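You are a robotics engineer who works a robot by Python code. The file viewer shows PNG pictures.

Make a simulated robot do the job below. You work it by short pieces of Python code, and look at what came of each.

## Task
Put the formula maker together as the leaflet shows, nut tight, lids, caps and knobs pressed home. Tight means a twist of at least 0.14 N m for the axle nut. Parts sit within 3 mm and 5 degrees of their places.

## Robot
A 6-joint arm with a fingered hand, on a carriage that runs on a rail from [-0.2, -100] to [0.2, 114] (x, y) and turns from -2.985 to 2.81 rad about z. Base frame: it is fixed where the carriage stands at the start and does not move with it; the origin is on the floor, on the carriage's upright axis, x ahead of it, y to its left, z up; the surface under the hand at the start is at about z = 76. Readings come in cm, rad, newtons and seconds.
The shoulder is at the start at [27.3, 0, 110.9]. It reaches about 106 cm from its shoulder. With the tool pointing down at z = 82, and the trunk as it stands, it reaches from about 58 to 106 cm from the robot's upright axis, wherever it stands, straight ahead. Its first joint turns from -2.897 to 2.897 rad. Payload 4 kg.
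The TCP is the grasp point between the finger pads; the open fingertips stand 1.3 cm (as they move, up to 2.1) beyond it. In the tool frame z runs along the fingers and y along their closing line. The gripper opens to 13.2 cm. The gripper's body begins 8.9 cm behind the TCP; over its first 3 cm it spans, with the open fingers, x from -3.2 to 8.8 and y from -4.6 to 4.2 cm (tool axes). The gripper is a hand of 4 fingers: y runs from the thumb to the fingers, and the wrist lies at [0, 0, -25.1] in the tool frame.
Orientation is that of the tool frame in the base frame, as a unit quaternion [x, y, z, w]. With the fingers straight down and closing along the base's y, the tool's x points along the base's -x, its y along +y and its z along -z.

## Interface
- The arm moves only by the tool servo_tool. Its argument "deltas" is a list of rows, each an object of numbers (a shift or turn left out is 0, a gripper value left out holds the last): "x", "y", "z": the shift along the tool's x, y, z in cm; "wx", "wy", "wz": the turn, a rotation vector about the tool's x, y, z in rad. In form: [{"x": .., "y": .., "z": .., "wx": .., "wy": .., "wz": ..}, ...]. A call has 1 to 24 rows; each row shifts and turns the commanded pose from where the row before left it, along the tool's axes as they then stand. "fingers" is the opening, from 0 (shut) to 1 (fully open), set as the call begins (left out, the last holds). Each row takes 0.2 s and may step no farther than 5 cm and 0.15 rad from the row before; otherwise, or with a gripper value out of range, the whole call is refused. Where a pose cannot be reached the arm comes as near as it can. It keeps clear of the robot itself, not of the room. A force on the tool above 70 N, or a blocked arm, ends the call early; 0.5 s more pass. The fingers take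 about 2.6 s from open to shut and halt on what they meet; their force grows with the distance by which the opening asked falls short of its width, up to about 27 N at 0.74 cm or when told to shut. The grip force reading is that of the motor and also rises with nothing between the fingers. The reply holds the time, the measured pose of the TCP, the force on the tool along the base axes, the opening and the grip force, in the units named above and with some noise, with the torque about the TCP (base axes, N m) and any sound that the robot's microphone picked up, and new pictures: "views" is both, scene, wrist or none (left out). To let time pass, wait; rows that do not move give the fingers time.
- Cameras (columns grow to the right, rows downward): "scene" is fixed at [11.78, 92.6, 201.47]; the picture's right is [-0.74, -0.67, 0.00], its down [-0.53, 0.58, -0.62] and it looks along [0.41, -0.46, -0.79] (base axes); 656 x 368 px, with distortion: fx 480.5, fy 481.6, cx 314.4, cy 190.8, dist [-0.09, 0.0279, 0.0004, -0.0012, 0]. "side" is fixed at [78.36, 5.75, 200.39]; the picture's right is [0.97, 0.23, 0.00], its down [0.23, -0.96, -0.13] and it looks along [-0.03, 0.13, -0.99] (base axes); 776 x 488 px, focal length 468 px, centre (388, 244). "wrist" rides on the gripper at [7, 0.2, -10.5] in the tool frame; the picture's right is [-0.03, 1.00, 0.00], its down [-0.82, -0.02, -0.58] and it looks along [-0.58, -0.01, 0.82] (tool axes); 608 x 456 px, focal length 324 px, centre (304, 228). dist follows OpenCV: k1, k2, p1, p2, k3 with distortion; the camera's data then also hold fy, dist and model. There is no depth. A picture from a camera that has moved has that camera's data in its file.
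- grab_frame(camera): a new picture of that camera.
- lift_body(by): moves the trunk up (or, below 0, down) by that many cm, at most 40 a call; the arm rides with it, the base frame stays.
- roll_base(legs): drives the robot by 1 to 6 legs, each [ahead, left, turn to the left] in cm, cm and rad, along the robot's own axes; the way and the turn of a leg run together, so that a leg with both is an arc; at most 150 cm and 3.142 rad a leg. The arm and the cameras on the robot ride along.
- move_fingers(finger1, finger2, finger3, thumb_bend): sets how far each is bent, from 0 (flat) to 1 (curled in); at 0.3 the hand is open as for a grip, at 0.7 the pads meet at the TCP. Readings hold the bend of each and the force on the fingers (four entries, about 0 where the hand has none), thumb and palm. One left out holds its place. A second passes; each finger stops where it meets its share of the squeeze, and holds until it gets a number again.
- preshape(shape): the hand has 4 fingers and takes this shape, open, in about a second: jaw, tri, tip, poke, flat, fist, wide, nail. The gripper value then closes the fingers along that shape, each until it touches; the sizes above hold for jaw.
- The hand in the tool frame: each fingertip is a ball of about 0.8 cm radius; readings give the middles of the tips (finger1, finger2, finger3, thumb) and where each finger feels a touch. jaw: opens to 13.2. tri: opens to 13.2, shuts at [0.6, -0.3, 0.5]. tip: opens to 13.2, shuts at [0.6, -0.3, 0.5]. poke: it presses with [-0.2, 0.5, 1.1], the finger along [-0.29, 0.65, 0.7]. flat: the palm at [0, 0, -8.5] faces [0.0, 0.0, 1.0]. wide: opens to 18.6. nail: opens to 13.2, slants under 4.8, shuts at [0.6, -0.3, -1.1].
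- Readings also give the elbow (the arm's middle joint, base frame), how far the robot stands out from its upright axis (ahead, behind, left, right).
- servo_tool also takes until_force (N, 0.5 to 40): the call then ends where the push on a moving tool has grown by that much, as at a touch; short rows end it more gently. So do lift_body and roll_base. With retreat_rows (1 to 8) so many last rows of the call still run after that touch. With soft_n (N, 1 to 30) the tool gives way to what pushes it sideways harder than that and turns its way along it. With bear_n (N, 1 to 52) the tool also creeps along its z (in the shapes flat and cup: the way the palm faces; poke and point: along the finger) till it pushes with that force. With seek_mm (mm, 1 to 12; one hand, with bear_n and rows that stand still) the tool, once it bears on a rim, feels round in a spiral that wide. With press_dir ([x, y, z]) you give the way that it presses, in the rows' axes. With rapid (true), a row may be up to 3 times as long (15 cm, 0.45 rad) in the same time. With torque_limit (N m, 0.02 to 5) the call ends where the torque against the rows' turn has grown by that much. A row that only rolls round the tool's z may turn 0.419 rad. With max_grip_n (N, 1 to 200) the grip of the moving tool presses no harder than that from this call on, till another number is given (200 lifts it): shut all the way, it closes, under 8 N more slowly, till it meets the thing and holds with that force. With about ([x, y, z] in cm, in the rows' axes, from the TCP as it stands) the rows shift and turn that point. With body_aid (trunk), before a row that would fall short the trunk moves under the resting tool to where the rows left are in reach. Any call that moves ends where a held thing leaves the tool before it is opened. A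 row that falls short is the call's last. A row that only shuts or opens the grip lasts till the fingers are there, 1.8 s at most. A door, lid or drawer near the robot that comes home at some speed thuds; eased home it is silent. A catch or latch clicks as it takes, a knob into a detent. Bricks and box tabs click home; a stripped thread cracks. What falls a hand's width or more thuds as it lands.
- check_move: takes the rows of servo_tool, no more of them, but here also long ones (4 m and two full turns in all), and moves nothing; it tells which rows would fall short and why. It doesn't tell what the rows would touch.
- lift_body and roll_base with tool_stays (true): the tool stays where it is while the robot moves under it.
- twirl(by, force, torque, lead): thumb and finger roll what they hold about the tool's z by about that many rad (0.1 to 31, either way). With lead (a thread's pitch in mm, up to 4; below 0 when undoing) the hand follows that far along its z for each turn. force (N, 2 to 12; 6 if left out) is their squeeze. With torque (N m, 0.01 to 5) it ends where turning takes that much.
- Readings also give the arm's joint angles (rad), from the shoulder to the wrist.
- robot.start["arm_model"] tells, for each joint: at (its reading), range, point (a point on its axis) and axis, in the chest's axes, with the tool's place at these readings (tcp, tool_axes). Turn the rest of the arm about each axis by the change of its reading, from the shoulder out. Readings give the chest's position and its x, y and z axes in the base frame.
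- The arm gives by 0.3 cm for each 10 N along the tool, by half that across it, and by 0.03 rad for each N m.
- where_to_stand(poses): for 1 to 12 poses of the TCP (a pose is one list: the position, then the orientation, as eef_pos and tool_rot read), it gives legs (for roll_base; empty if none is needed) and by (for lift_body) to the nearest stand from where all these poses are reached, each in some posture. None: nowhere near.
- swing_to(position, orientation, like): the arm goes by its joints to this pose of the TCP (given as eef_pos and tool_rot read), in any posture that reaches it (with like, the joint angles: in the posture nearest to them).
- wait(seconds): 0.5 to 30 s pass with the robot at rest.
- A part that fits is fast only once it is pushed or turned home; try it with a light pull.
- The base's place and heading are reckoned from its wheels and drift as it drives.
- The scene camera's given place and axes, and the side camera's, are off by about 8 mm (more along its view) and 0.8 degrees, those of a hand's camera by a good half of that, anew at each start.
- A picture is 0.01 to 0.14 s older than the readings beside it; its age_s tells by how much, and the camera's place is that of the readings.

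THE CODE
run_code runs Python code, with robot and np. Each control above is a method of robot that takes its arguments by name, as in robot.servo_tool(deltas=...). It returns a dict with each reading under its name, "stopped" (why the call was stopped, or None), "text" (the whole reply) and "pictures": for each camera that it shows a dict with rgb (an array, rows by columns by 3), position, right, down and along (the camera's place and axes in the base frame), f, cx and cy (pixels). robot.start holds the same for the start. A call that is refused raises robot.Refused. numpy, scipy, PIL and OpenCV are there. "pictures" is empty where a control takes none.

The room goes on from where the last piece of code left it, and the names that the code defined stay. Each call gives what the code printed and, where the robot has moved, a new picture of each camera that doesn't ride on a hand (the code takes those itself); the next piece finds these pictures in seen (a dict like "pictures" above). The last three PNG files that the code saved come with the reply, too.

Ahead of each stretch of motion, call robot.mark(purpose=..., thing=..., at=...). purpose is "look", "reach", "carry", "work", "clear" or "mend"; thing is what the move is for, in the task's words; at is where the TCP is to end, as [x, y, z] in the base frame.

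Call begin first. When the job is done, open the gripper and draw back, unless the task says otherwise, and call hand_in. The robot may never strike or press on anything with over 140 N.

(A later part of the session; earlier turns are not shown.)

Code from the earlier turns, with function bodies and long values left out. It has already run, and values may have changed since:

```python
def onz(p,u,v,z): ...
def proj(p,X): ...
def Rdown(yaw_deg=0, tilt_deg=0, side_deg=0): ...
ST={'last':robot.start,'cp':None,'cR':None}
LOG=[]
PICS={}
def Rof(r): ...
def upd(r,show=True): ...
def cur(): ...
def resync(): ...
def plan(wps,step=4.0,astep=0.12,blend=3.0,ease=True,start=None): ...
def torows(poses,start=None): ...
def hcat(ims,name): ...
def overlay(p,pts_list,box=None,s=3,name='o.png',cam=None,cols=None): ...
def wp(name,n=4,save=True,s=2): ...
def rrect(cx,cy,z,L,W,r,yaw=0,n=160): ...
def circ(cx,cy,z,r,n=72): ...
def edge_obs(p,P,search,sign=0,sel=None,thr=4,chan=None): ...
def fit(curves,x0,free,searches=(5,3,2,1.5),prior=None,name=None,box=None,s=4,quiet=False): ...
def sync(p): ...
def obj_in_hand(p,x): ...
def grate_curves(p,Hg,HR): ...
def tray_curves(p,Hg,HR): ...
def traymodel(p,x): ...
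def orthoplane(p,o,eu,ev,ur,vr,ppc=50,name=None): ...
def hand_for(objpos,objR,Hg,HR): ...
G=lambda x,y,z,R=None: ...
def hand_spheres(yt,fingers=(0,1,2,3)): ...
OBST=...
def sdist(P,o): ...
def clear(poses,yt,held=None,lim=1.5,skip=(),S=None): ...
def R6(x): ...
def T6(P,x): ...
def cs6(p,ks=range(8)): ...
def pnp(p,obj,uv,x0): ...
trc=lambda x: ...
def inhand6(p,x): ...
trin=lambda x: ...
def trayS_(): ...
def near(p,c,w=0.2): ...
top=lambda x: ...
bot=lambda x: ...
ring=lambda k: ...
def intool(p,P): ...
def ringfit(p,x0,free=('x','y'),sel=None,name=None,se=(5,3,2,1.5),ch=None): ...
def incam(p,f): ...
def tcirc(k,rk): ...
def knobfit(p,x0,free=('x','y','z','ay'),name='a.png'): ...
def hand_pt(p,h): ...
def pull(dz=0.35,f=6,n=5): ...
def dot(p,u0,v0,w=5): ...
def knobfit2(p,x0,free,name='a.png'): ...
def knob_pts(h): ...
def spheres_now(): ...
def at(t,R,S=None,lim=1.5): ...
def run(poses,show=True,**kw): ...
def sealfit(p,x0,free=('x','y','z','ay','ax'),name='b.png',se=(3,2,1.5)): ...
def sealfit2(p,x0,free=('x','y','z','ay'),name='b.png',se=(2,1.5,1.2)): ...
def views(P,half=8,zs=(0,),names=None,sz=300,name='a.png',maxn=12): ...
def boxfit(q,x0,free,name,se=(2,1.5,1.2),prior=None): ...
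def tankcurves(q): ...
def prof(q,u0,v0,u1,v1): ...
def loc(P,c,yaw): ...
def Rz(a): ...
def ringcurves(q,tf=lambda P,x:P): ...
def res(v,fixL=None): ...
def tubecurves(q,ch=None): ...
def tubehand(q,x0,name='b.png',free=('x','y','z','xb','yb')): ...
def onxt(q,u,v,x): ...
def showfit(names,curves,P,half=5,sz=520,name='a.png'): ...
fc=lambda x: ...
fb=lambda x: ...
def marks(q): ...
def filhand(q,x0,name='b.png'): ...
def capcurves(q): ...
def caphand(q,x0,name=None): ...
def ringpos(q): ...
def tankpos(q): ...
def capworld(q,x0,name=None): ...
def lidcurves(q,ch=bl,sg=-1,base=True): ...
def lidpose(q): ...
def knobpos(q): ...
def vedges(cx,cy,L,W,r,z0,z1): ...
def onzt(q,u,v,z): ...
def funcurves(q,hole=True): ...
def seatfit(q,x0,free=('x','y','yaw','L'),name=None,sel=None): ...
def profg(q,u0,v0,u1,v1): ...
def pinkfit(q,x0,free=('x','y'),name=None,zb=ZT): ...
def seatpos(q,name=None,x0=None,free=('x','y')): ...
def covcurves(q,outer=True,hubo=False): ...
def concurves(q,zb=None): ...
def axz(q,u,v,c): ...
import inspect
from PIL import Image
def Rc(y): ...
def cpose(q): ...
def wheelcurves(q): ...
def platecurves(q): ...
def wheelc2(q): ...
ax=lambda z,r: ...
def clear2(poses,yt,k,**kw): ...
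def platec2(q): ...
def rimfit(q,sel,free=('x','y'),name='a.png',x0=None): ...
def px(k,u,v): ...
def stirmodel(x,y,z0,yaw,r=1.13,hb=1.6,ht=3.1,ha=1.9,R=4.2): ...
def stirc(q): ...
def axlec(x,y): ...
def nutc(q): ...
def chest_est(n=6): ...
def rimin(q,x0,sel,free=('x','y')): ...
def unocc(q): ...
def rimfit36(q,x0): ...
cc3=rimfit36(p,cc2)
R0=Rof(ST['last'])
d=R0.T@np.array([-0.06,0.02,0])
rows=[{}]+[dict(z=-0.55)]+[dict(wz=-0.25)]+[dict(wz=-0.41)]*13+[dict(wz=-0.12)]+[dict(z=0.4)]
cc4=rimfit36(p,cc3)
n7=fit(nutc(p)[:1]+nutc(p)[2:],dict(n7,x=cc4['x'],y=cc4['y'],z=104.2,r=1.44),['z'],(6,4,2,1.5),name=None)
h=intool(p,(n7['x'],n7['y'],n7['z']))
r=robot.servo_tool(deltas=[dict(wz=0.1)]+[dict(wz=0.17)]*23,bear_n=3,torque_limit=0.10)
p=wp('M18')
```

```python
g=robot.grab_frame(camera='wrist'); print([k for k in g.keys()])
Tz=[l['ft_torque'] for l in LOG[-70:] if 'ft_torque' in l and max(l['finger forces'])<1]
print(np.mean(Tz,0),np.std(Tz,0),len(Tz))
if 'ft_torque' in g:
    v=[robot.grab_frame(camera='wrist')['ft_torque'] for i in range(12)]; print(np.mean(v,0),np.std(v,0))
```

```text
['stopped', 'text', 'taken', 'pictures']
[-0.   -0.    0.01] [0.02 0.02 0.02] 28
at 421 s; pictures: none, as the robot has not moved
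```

```python
print(ST['last']['clock'],ST['last']['eef_pos'],ST['last']['ft_torque'])
robot.mark(purpose='work',thing='axle nut',at=[68.15,6.2,103.7])
r=robot.servo_tool(deltas=[dict(wz=0.03)]*20,bear_n=3,torque_limit=0.15); upd(r); resync(); print(r['text'][:1100])
p=wp('M19')
```

```text
421.2 [68.18, 6.19, 103.71] [0.0, 0.02, 0.05]
t=423.4 pos=[68.2, 6.18, 103.7] z_ax=[0.001, 0.009, -1.0] yaw=-64.4 F=[0.6, 0.0, 1.8] T=[-0.03, -0.02, 0.16] gap=0.45 grip=6.6 ff=[13.9, 5.9, 15.1, 0.1, 6.4, 0.1] STOP:stopped in row 5: the torque grew by the amount asked; the commanded pose is now the measured one
   | touch: [[1.39, 0.35, 0.27], [-1.41, 0.27, 0.38], [-1.37, -0.42, 0.14], [1.32, -0.77, 0.5]] | joints allow a turn about the tool's z of: [4.189, -1.745] | stopped in row 5: the torque grew by the amount asked; the commanded pose is now the measured one
clock: 423.4
eef_pos: [68.2, 6.18, 103.7]
tool_rot: [0.533, 0.846, 0.004, -0.002]
contact_force: [0.6, 0.0, 1.8]
ft_torque: [-0.03, -0.02, 0.16]
finger_gap: 0.45
grip_force: 6.6
shape: tip
bend: [0.71, 0.71, 0.73, 0.67]
finger forces: [13.9, 5.9, 15.1, 0.1, 6.4, 0.1]
fingertips: [[1.78, 0.55, 0.24], [-1.84, 0.49, 0.4], [-1.87, -0.15, 0.3], [1.94, -1.12, 0.55]]
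touch: [[1.39, 0.35, 0.27], [-1.41, 0.27, 0.38], [-1.37, -0.42, 0.14], [1.32, -0.77, 0.5]]
joint angles: [0.719, 0.438, 0.0, 1.758, 0.007, 0.951, -1.169]
elbow: [43.73, 27.54, 147.8]
joints allow a turn about the tool's z of: [4.189, -1.745]
trunk travel left (down, up): [-42.5, 20.3]
robot x, y, heading: [0.18, 41.75, -0.003]
stands out: [74.5, 30.0, 95.0, 165.0]
chest position: [27.22, 41.94, 110.87]
chest axes: [[1.0, -0.0013, 0.0], [0.0013, 1.0, 0.0], [0.0, 0.0, 1.0]]
stopped in row 5: the torque grew by the amount asked; the commanded pose is now the measured one
at 423 s; pictures: scene, side, M19.png
```

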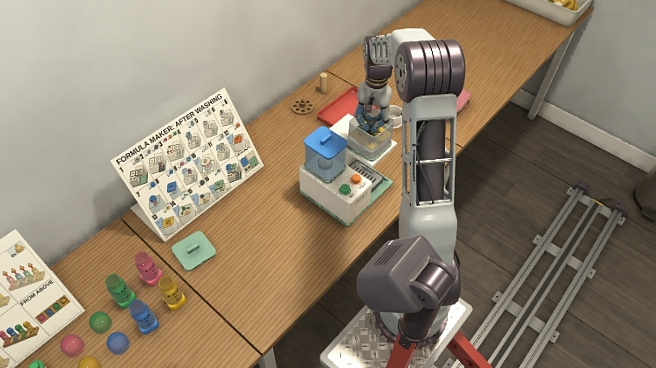

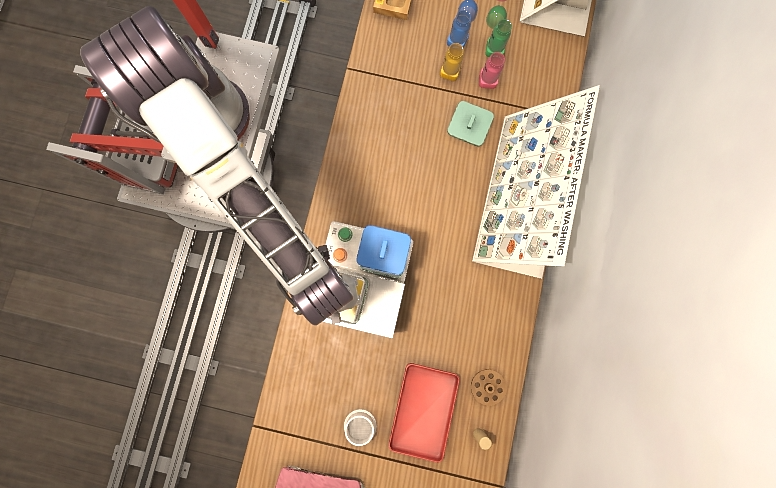

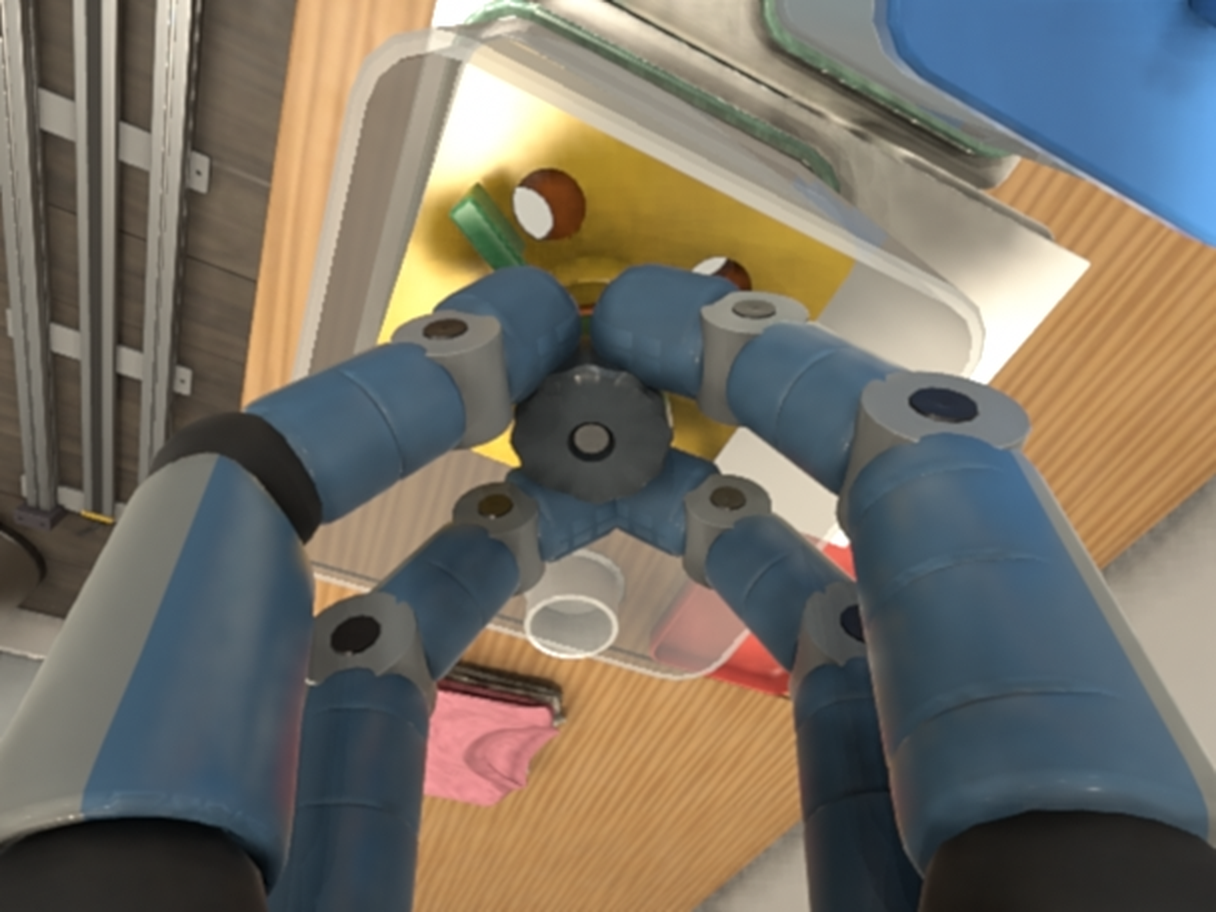

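```python
v=[]
for i in range(3):
    r=robot.wait(seconds=0.5); upd(r,False); v.append(r['ft_torque'])
print(v,np.mean(v,0),r['finger forces'])
def flute(q,z=104.1):
    c=fit([dict(p=q,f=lambda x:circ(x['x'],x['y'],z,0.42),sign=1,thr=3)],dict(x=q['T'][0],y=q['T'][1]),['x','y'],(6,3,2,1.5),quiet=True)
    P=circ(c['x'],c['y'],z,1.43,360); i,t,n=edge_obs(q,P,3.5,0,None,3)
    W=np.array([onz(q,u,v_,z) for u,v_ in t]); a=np.arctan2(W[:,1]-c['y'],W[:,0]-c['x']); rr=np.hypot(W[:,1]-c['y'],W[:,0]-c['x'])
    m=np.abs(rr-np.median(rr))<0.1
    A=np.c_[np.ones(m.sum()),np.cos(a[m]),np.sin(a[m]),np.cos(2*a[m]),np.sin(2*a[m]),np.cos(12*a[m]),np.sin(12*a[m])]; k=np.linalg.lstsq(A,rr[m],rcond=None)[0]
    return round(float(np.degrees(np.arctan2(k[6],k[5]))/12),1),round(float(np.hypot(k[5],k[6])),3),int(m.sum())
for k in ['M17','M18','M19']: print(k,flute(PICS[k],104.15))
ims=[Image.fromarray(np.clip((PICS[k]['rgb'][172:262,250:345]/255.)**0.7*255,0,255).astype(np.uint8)).resize((855,810),Image.LANCZOS) for k in ('M18','M19')]
hcat(ims,'b.png')
```

```text
[[0.05, 0.04, 0.16], [0.04, 0.0, 0.18], [0.03, 0.02, 0.17]] [0.04 0.02 0.17] [13.8, 5.9, 15.1, 0.0, 6.4, 0.1]
M17 (12.3, 0.022, 295)
M18 (-2.7, 0.022, 285)
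M19 (-4.1, 0.033, 309)
at 425 s; pictures: scene, side, b.png
```

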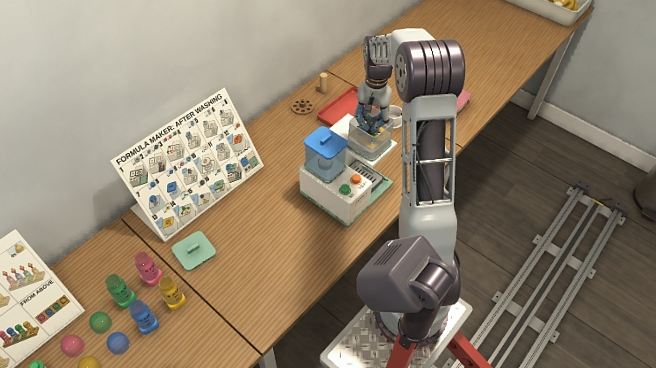

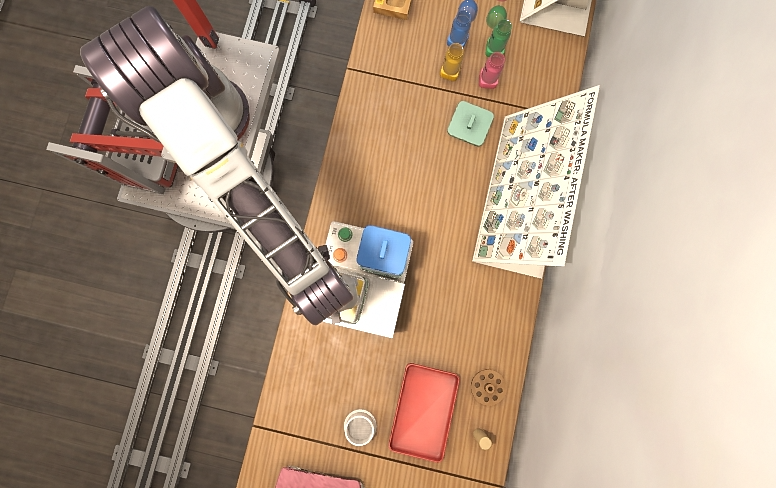

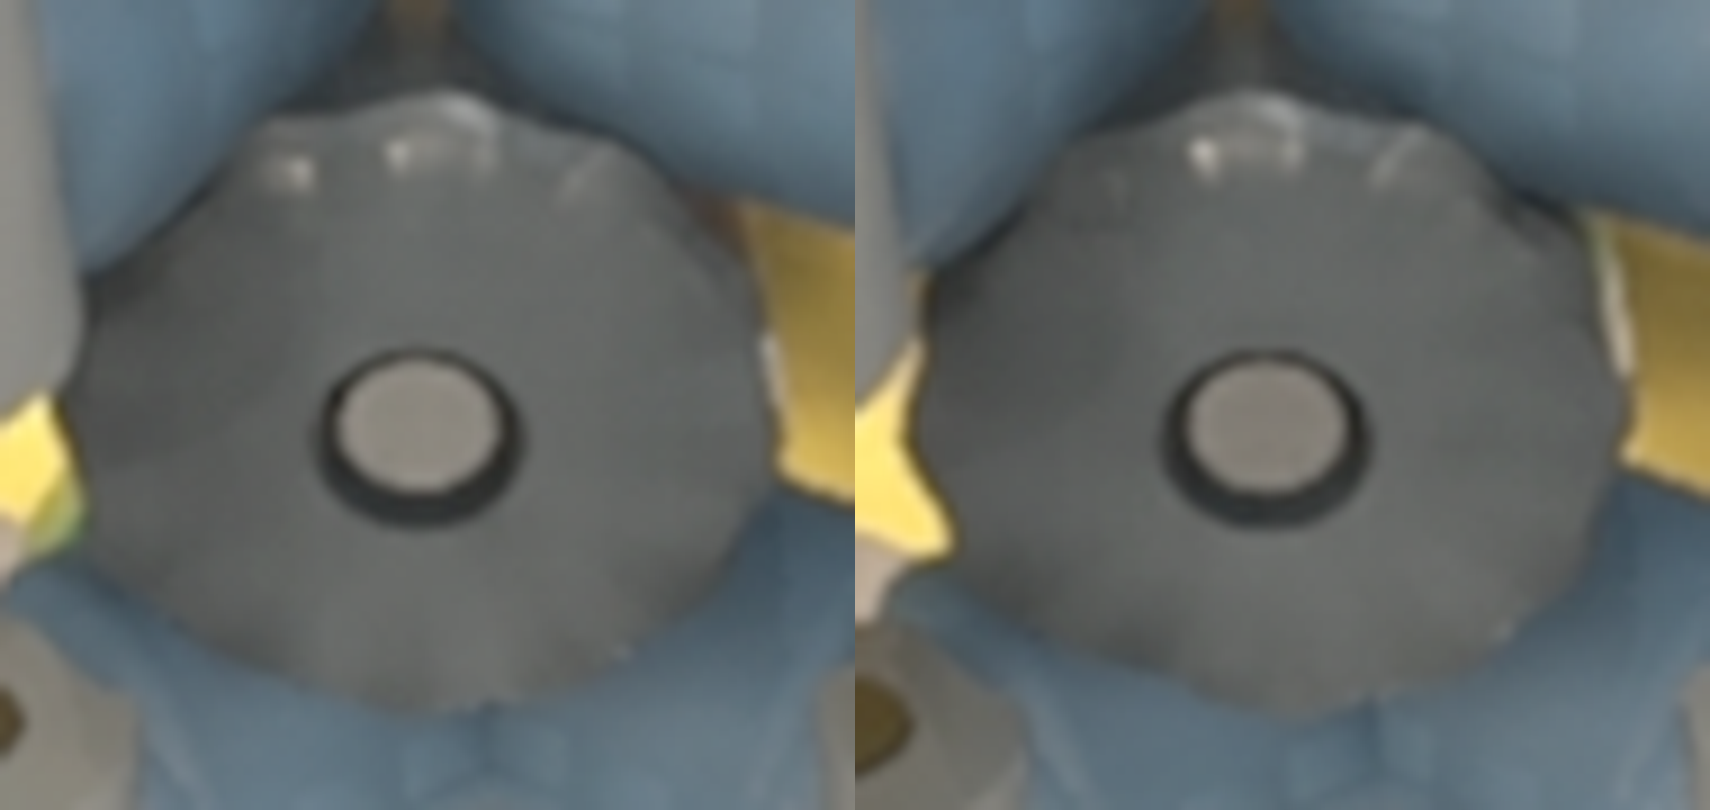

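```python
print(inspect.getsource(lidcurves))
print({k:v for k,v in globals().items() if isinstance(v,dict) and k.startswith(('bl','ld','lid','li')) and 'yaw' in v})
views([89.6,61,77.5],half=8,sz=290,name='a.png',names=['T1','T2','D1','D2','D3','B1','B2','B3','Y1','Y2','Y3','g1','M11','M13','L1','L2'])
for l in LOG:
    if 224<l['clock']<252: print(l['clock'],l['eef_pos'],l['contact_force'],l['finger_gap'],l['grip_force'],l.get('stopped') and l['stopped'][:30],[s for s in l['text'].split('\n') if 'heard' in s])
```

```text
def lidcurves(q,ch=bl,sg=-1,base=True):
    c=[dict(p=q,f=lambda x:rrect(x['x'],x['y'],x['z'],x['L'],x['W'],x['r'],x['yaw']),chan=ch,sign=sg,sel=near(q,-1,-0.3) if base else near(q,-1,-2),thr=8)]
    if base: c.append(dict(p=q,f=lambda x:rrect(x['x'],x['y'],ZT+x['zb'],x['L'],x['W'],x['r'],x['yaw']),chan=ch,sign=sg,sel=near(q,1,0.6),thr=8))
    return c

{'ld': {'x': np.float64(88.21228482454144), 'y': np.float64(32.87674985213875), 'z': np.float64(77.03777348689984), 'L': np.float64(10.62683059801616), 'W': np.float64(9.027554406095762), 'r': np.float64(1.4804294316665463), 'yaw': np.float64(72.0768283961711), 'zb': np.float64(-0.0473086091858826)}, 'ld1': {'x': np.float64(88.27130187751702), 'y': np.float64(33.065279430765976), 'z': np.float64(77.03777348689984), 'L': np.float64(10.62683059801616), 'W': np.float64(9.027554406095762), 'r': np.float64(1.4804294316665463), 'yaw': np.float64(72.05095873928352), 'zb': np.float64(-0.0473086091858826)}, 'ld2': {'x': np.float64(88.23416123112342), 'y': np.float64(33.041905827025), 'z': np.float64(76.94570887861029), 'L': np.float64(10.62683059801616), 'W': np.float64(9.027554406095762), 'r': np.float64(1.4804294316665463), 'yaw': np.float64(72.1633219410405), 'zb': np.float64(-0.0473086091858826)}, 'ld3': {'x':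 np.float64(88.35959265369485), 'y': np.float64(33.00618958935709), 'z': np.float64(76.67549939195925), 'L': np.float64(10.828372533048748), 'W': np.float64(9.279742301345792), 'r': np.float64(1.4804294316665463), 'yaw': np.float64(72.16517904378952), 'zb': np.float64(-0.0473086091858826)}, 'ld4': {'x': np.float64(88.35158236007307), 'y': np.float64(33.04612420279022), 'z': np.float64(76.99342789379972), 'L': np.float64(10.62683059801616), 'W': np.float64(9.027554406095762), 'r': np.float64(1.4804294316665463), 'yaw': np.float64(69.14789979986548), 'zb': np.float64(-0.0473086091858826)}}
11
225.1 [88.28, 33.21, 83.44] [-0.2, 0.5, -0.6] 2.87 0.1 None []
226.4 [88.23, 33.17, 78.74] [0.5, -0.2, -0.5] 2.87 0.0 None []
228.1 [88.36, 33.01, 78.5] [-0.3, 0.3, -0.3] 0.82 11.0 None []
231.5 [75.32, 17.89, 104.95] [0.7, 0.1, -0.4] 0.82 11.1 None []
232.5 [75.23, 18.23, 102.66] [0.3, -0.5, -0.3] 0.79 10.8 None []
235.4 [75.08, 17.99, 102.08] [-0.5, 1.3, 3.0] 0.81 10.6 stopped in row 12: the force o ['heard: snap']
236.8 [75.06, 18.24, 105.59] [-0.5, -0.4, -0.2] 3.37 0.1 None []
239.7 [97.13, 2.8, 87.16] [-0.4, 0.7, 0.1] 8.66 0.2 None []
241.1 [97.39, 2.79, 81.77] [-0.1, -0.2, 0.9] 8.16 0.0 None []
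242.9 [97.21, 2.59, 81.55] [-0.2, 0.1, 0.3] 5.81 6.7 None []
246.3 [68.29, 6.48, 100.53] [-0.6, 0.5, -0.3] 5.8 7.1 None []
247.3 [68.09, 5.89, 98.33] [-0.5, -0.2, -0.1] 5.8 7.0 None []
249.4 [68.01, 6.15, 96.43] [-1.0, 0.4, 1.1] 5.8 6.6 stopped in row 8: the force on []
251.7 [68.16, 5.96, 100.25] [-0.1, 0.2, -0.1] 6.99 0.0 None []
at 425 s; pictures: a.png
```

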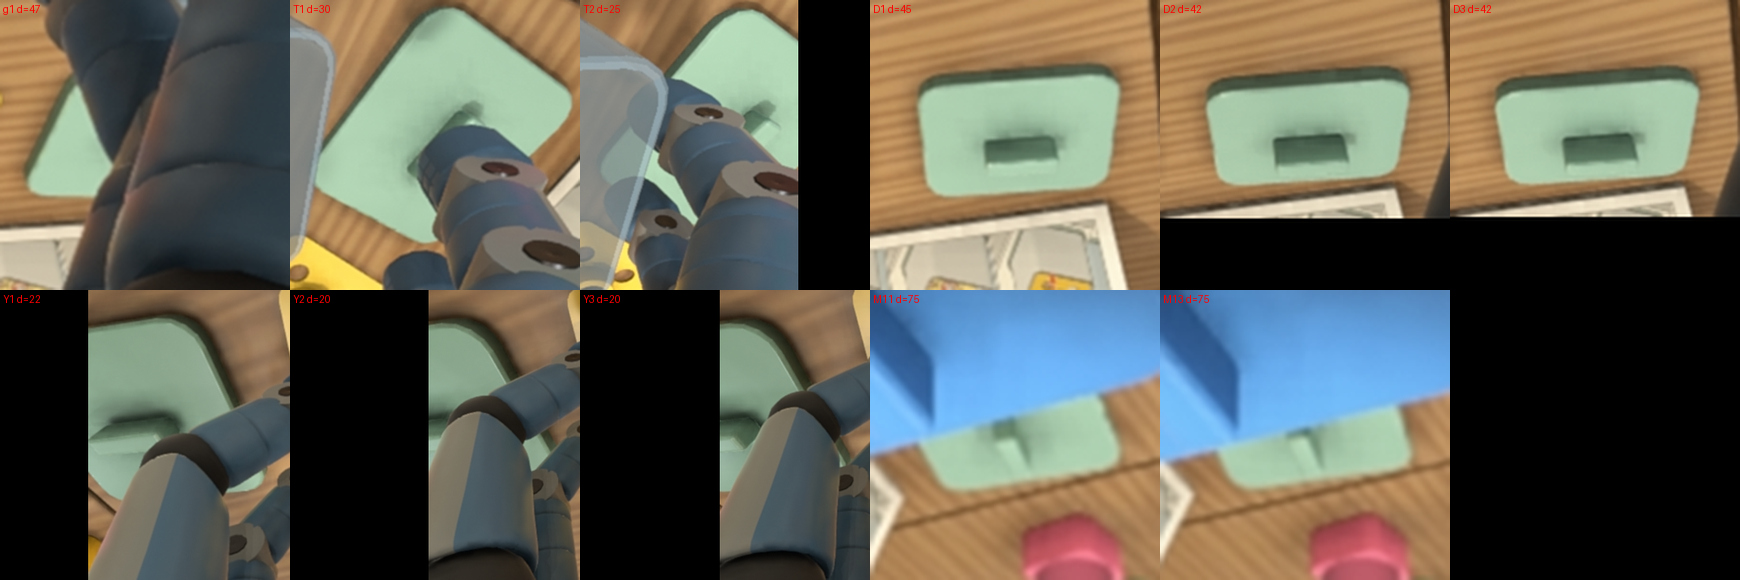

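```python
gch=[-1,1,0]
l0=dict(x=89.8,y=61.1,z=77.0,L=10.6,W=10.6,r=1.5,yaw=-10,zb=-0.05)
cs=sum([lidcurves(PICS[k],gch,-1) for k in ['D1','D3','T1']],[])
l1=fit(cs,l0,['x','y','yaw','L','W'],(6,4,2,1.5),name='a.png')
print(ST['last']['eef_pos'])
```

```text
{'x': 89.891, 'y': 61.04, 'yaw': -9.466, 'L': 10.627, 'W': 10.631} n [94, 45, 94, 48, 68, 36] med 0.25
[68.21, 6.18, 103.7]
at 425 s; pictures: a.png
```

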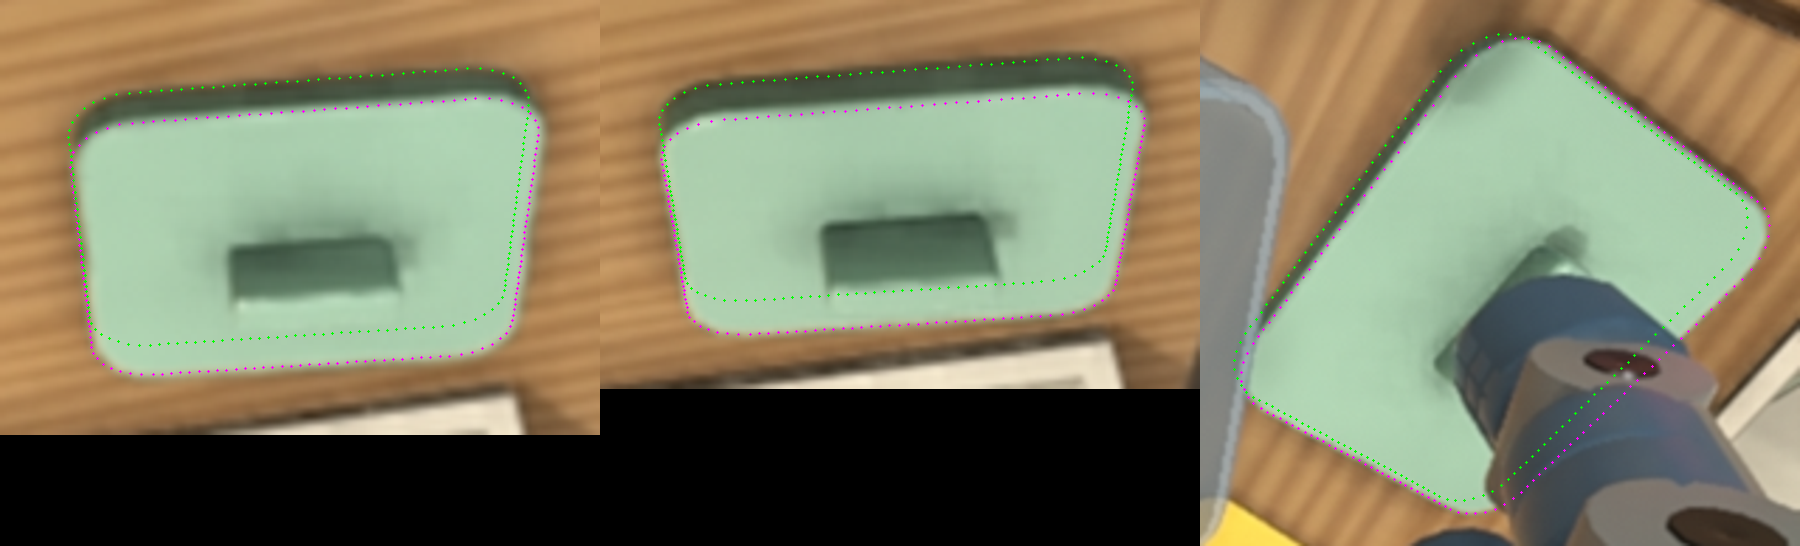

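```python
ims=[]; BB={}
for k in ['SD','SC','D1','M13']:
    q=PICS[k]; P=np.array([88,76,82.]); z=(P-q['position'])@q['along']; uv=proj(q,P[None])[0]; rr=int(q['f']*17/z); u,v=int(uv[0]),int(uv[1])
    BB[k]=(u-rr,v-rr,2*rr/440); print(k,BB[k])
    G=[np.array([[x,y,76.25] for x in np.arange(78,100,0.5)]) for y in (68,72,76)]
    ims.append(overlay(q,G,(u-rr,v-rr,u+rr,v+rr),440/(2*rr),None))
hcat(ims,'a.png')
```

```text
SD (420, -2, 0.2818181818181818)
SC (90, 215, 0.2772727272727273)
D1 (350, 212, 0.7318181818181818)
M13 (272, 354, 0.34545454545454546)
at 425 s; pictures: a.png
```

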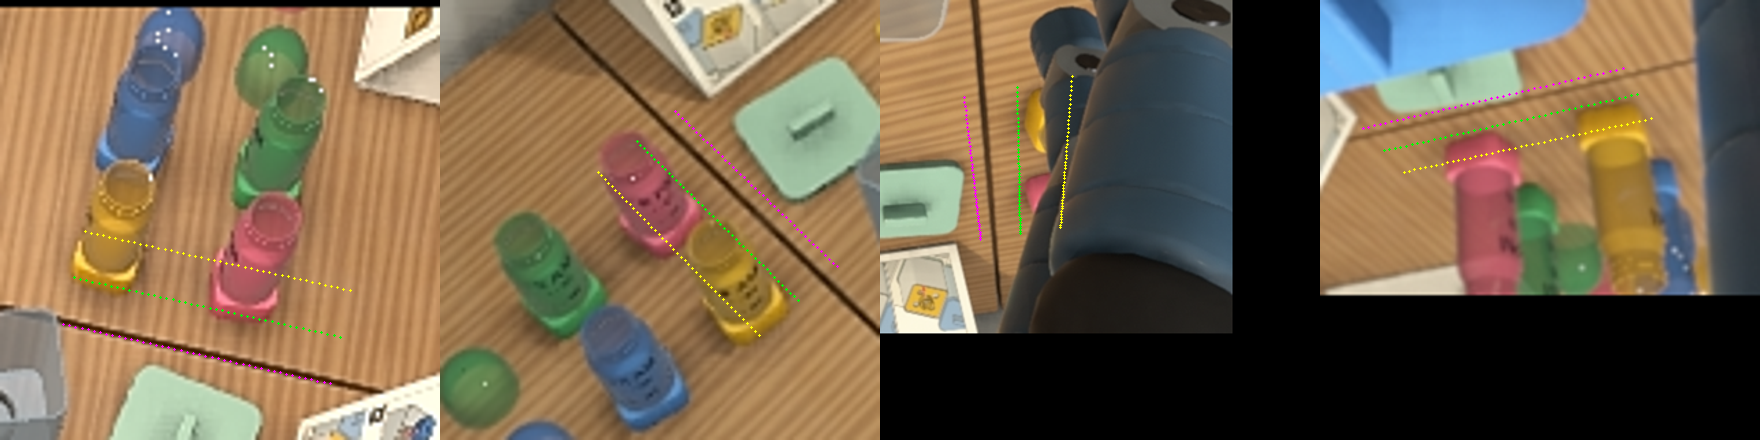

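```python
OBST['bottles']=('b',(76,102),(72,100),(76.27,92))
p=PICS['M19']; sync(p); t0,R0=cur()
robot.mark(purpose='clear',thing='axle nut',at=[68.1,6.2,109.0])
R1=Rdown(-64.4)
poses=[(t0,R0),(t0+[-0.05,0,0.1],R1),(t0+[-0.05,0,1.2],R1),(t0+[-0.05,0,3.4],Rdown(-68)),(t0+[-0.05,0,5.2],Rdown(-74))]
rows=torows(poses); rows[0]={}
r=robot.servo_tool(deltas=rows,fingers=0.12); upd(r); assert not r['stopped']; ST['cp'],ST['cR']=poses[-1]
p=wp('M20')
```

```text
t=427.2 pos=[68.26, 6.43, 108.87] z_ax=[0.002, -0.007, -1.0] yaw=-74.3 F=[0.3, 0.3, 0.2] T=[0.0, 0.02, 0.0] gap=1.63 grip=0.1 ff=[0.0, 0.1, 0.0, 0.1, 0.1, 0.1]
   | joints allow a turn about the tool's z of: [4.014, -1.92]
at 427 s; pictures: scene, side, M20.png
```

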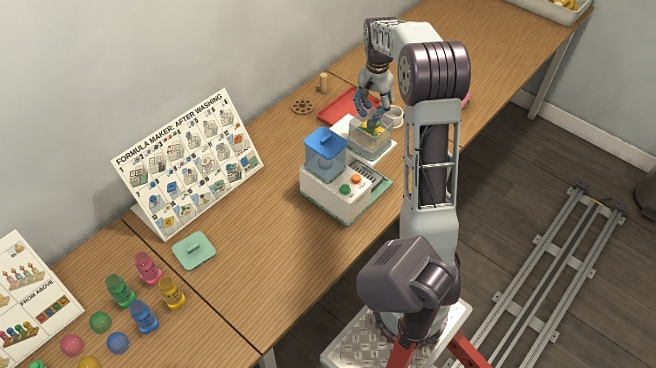

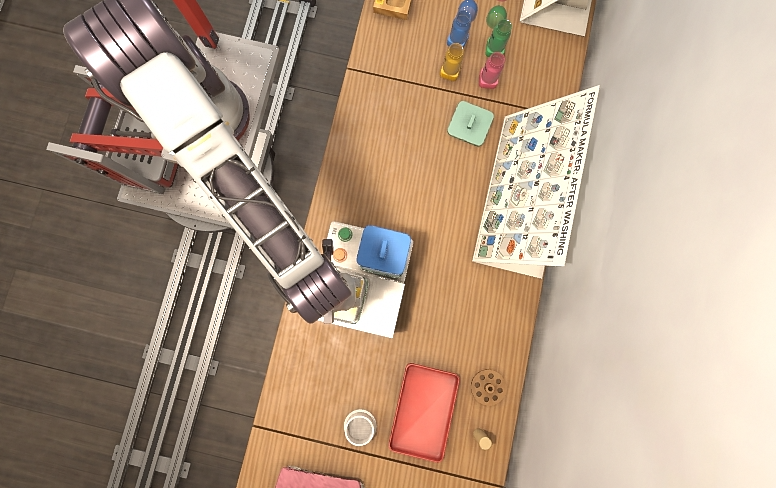

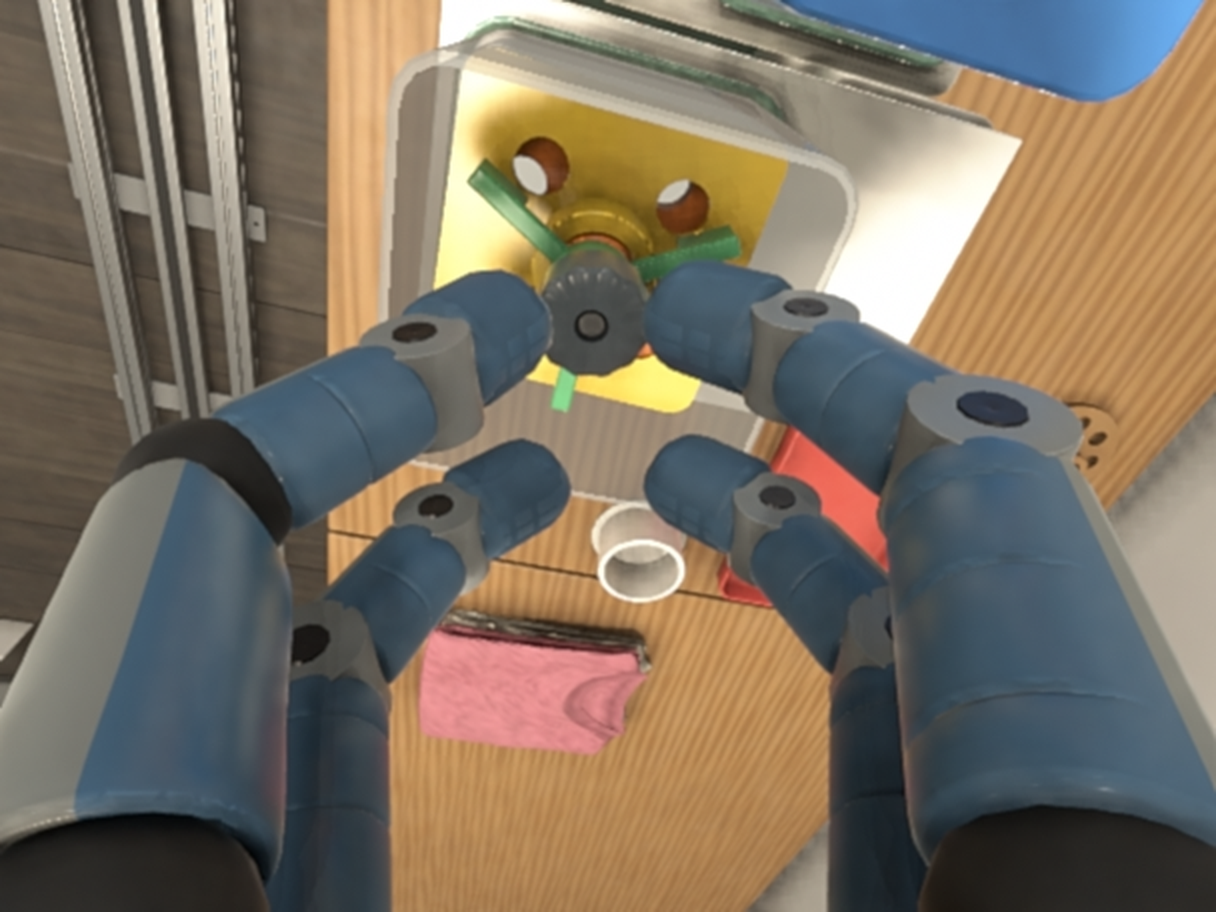

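```python
def un2(q):
    def s(P,x):
        uv=proj(q,P); return uv[:,1]<np.interp(uv[:,0],[150,200,240,380,440],[175,150,130,135,135])
    return s
cc5=fit([dict(p=p,f=lambda x:rrect(x['x'],x['y'],x['z'],10.05,10.05,1.27,x['yaw']),sign=-1,thr=3,sel=lambda P,x:(un2(p)(P,x)&(P[:,0]<x['x']+3))|((P[:,1]<x['y']-4.9)&(np.abs(P[:,0]-x['x']-0.5)<1.0)))],dict(x=68.12,y=6.25,z=104.66,yaw=-0.5),['x','y','yaw'],(3,2,1.5))
yp=fit([dict(p=p,f=lambda x:rrect(x['x'],x['y'],99.5,9.19,9.19,0.86,x['yaw']),chan=[0.5,0.5,-1],sign=-1,thr=6,sel=lambda P,x:P[:,1]<x['y']+3.5)],dict(x=68.1,y=6.25,yaw=-2),['x','y','yaw'],(4,3,2,1.5))
overlay(p,[rrect(cc5['x'],cc5['y'],cc5['z'],10.05,10.05,1.27,cc5['yaw']),rrect(yp['x'],yp['y'],99.5,9.19,9.19,0.86,yp['yaw'])],(170,0,450,270),5,'a.png')
assert abs(yp['yaw'])<4.2 and abs(cc5['yaw'])<2.5
sync(p); t0,R0=cur()
RL=Rdown(-90+l1['yaw']); tL=np.array([l1['x'],l1['y'],83.2])
poses=plan([((72,17,110),Rdown(-80)),((86,50,96),Rdown(-96)),(tL+[0,-0.5,3.5],RL),(tL,RL)],step=[4.5,4.5,4.5,2.5],blend=[6,9,3])
c=clear(poses,2.25,lim=1.5); assert not c
robot.mark(purpose='reach',thing='green lid',at=[float(tL[0]),float(tL[1]),78.5])
r=run(poses,fingers=0.215)
p=wp('Z1')
```

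```text
{'x': 68.011, 'y': 6.174, 'yaw': -0.054} n [55] med 0.15
{'x': 67.886, 'y': 6.199, 'yaw': -2.032} n [62] med 0.16
clearance 17 rows {}
t=431.0 pos=[89.67, 61.11, 83.41] z_ax=[-0.002, 0.009, -1.0] yaw=-99.2 F=[-0.4, 0.6, 0.0] T=[0.02, 0.01, -0.01] gap=2.87 grip=0.1 ff=[0.0, 0.1, 0.0, 0.0, 0.0, 0.0]
   | joints allow a turn about the tool's z of: [2.443, -3.316]
at 431 s; pictures: scene, side, a.png, Z1.png
```

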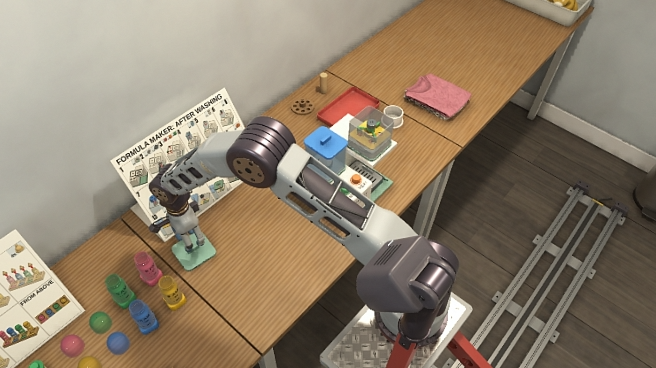

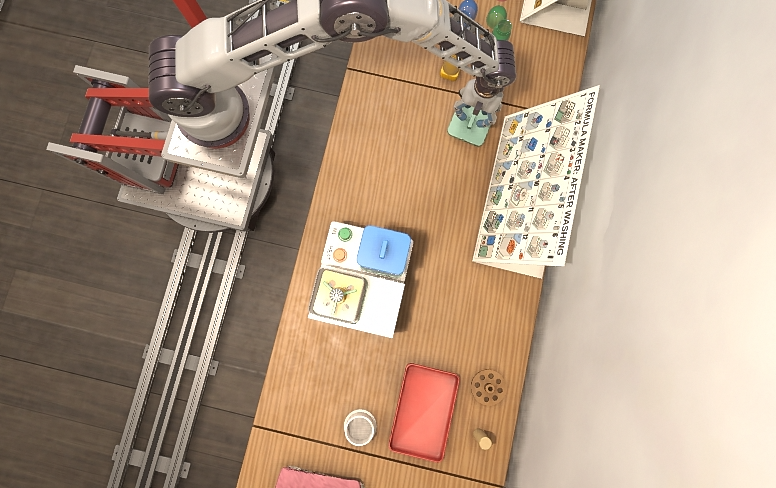

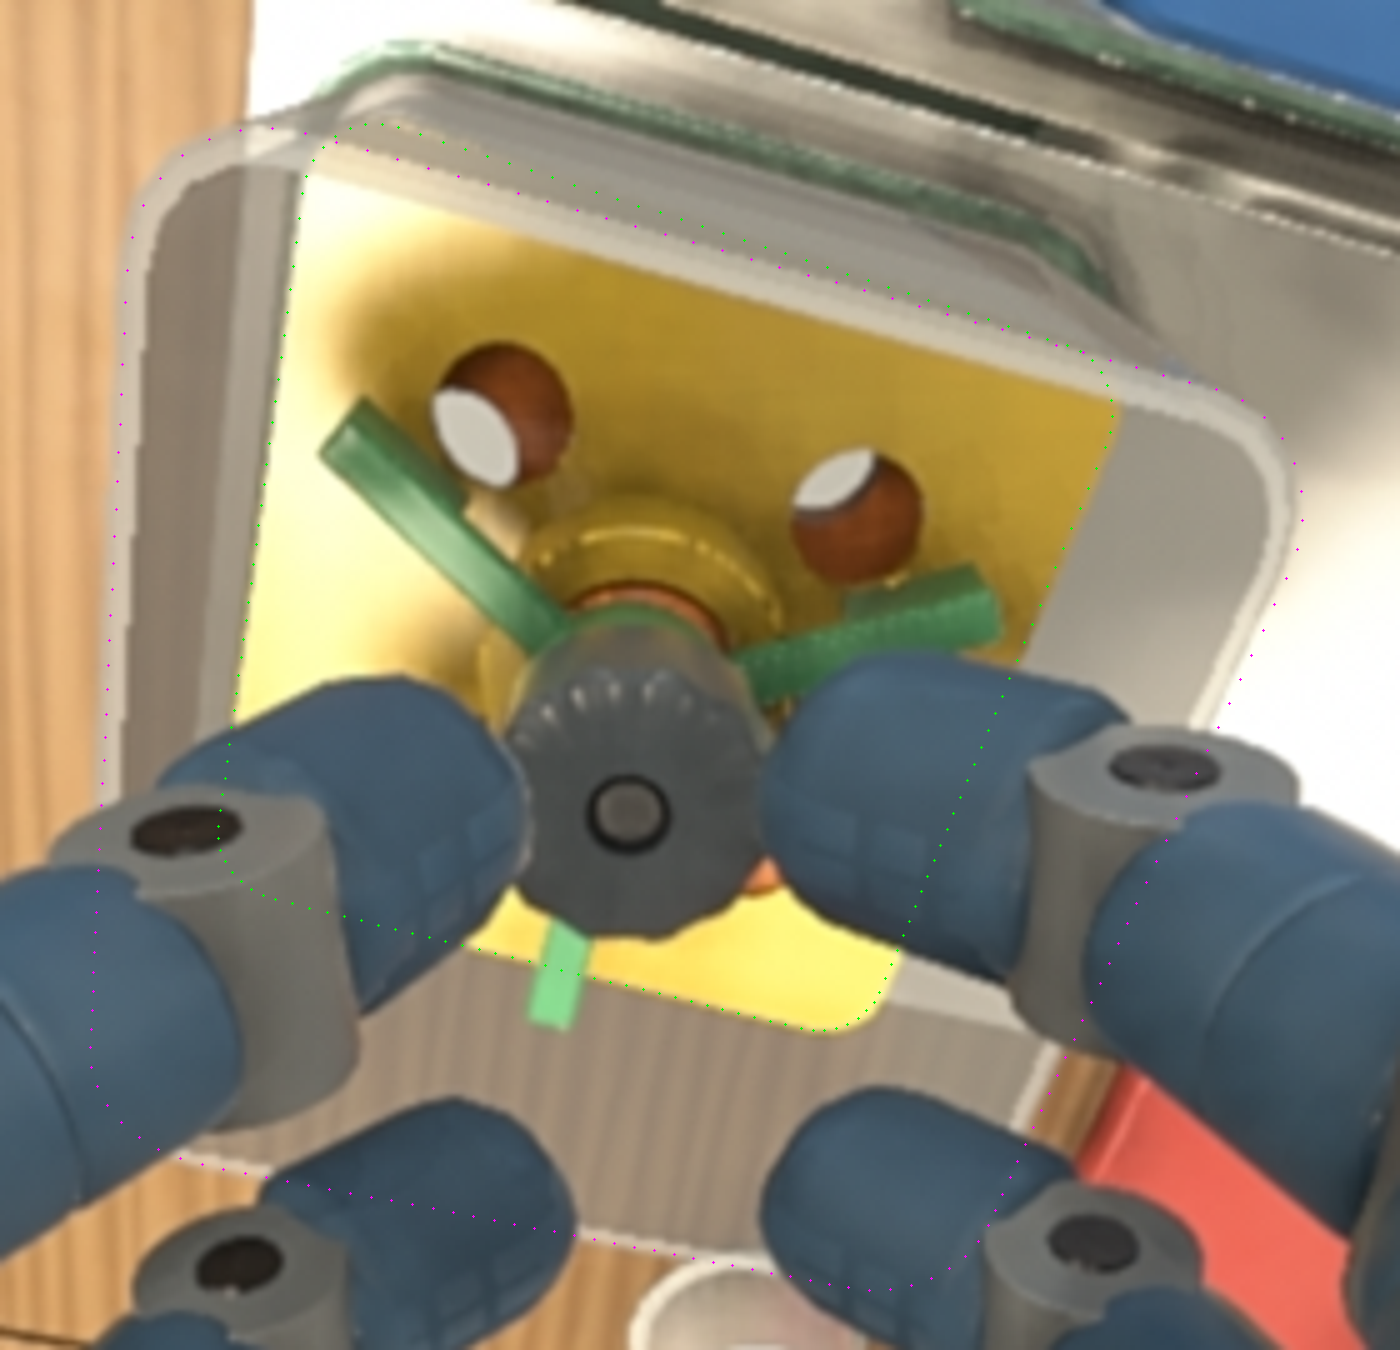

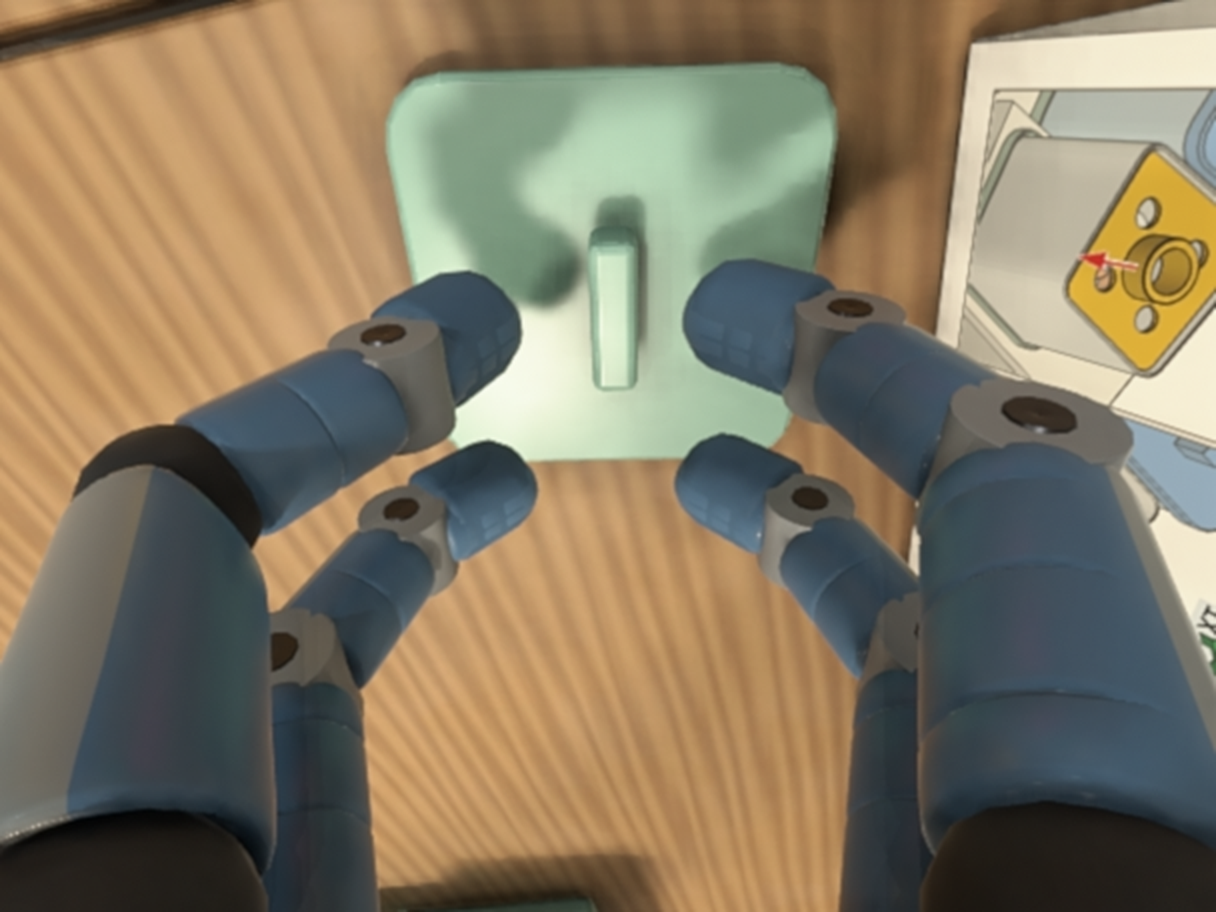

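```python
def lidc(q):
    def vis(P,x):
        uv=proj(q,P); return (uv[:,1]<np.interp(uv[:,0],[150,200,240,380,440],[165,140,130,128,130]))|((uv[:,0]>272)&(uv[:,0]<335))
    return [dict(p=q,f=lambda x:rrect(x['x'],x['y'],x['z'],x['L'],x['W'],x['r'],x['yaw'],n=240),chan=gch,sign=-1,thr=6,sel=lambda P,x:vis(P,x)&near(q,1,-2)(P,x)&~near(q,1,0.72)(P,x)),
            dict(p=q,f=lambda x:rrect(x['x'],x['y'],x['z']-0.8,x['L'],x['W'],x['r'],x['yaw'],n=240),chan=gch,sign=-1,thr=6,sel=near(q,1,0.8))]
l2=fit(lidc(p),l1,['x','y','z','yaw'],(8,4,2,1.5))
def handle(l,z,Lh=3.75): return rrect(l['x'],l['y'],z,1.2,Lh,0.15,l['yaw'],n=60)
overlay(p,[rrect(l2['x'],l2['y'],l2['z'],l2['L'],l2['W'],1.5,l2['yaw']),handle(l2,l2['z']),handle(l2,l2['z']+1.6)],(180,20,430,245),6,'a.png'); print(p['T'])
```

```text
{'x': 89.89, 'y': 61.058, 'z': 76.965, 'yaw': -9.446} n [75, 50] med 0.08
[89.65 61.11 83.37]
at 431 s; pictures: a.png
```

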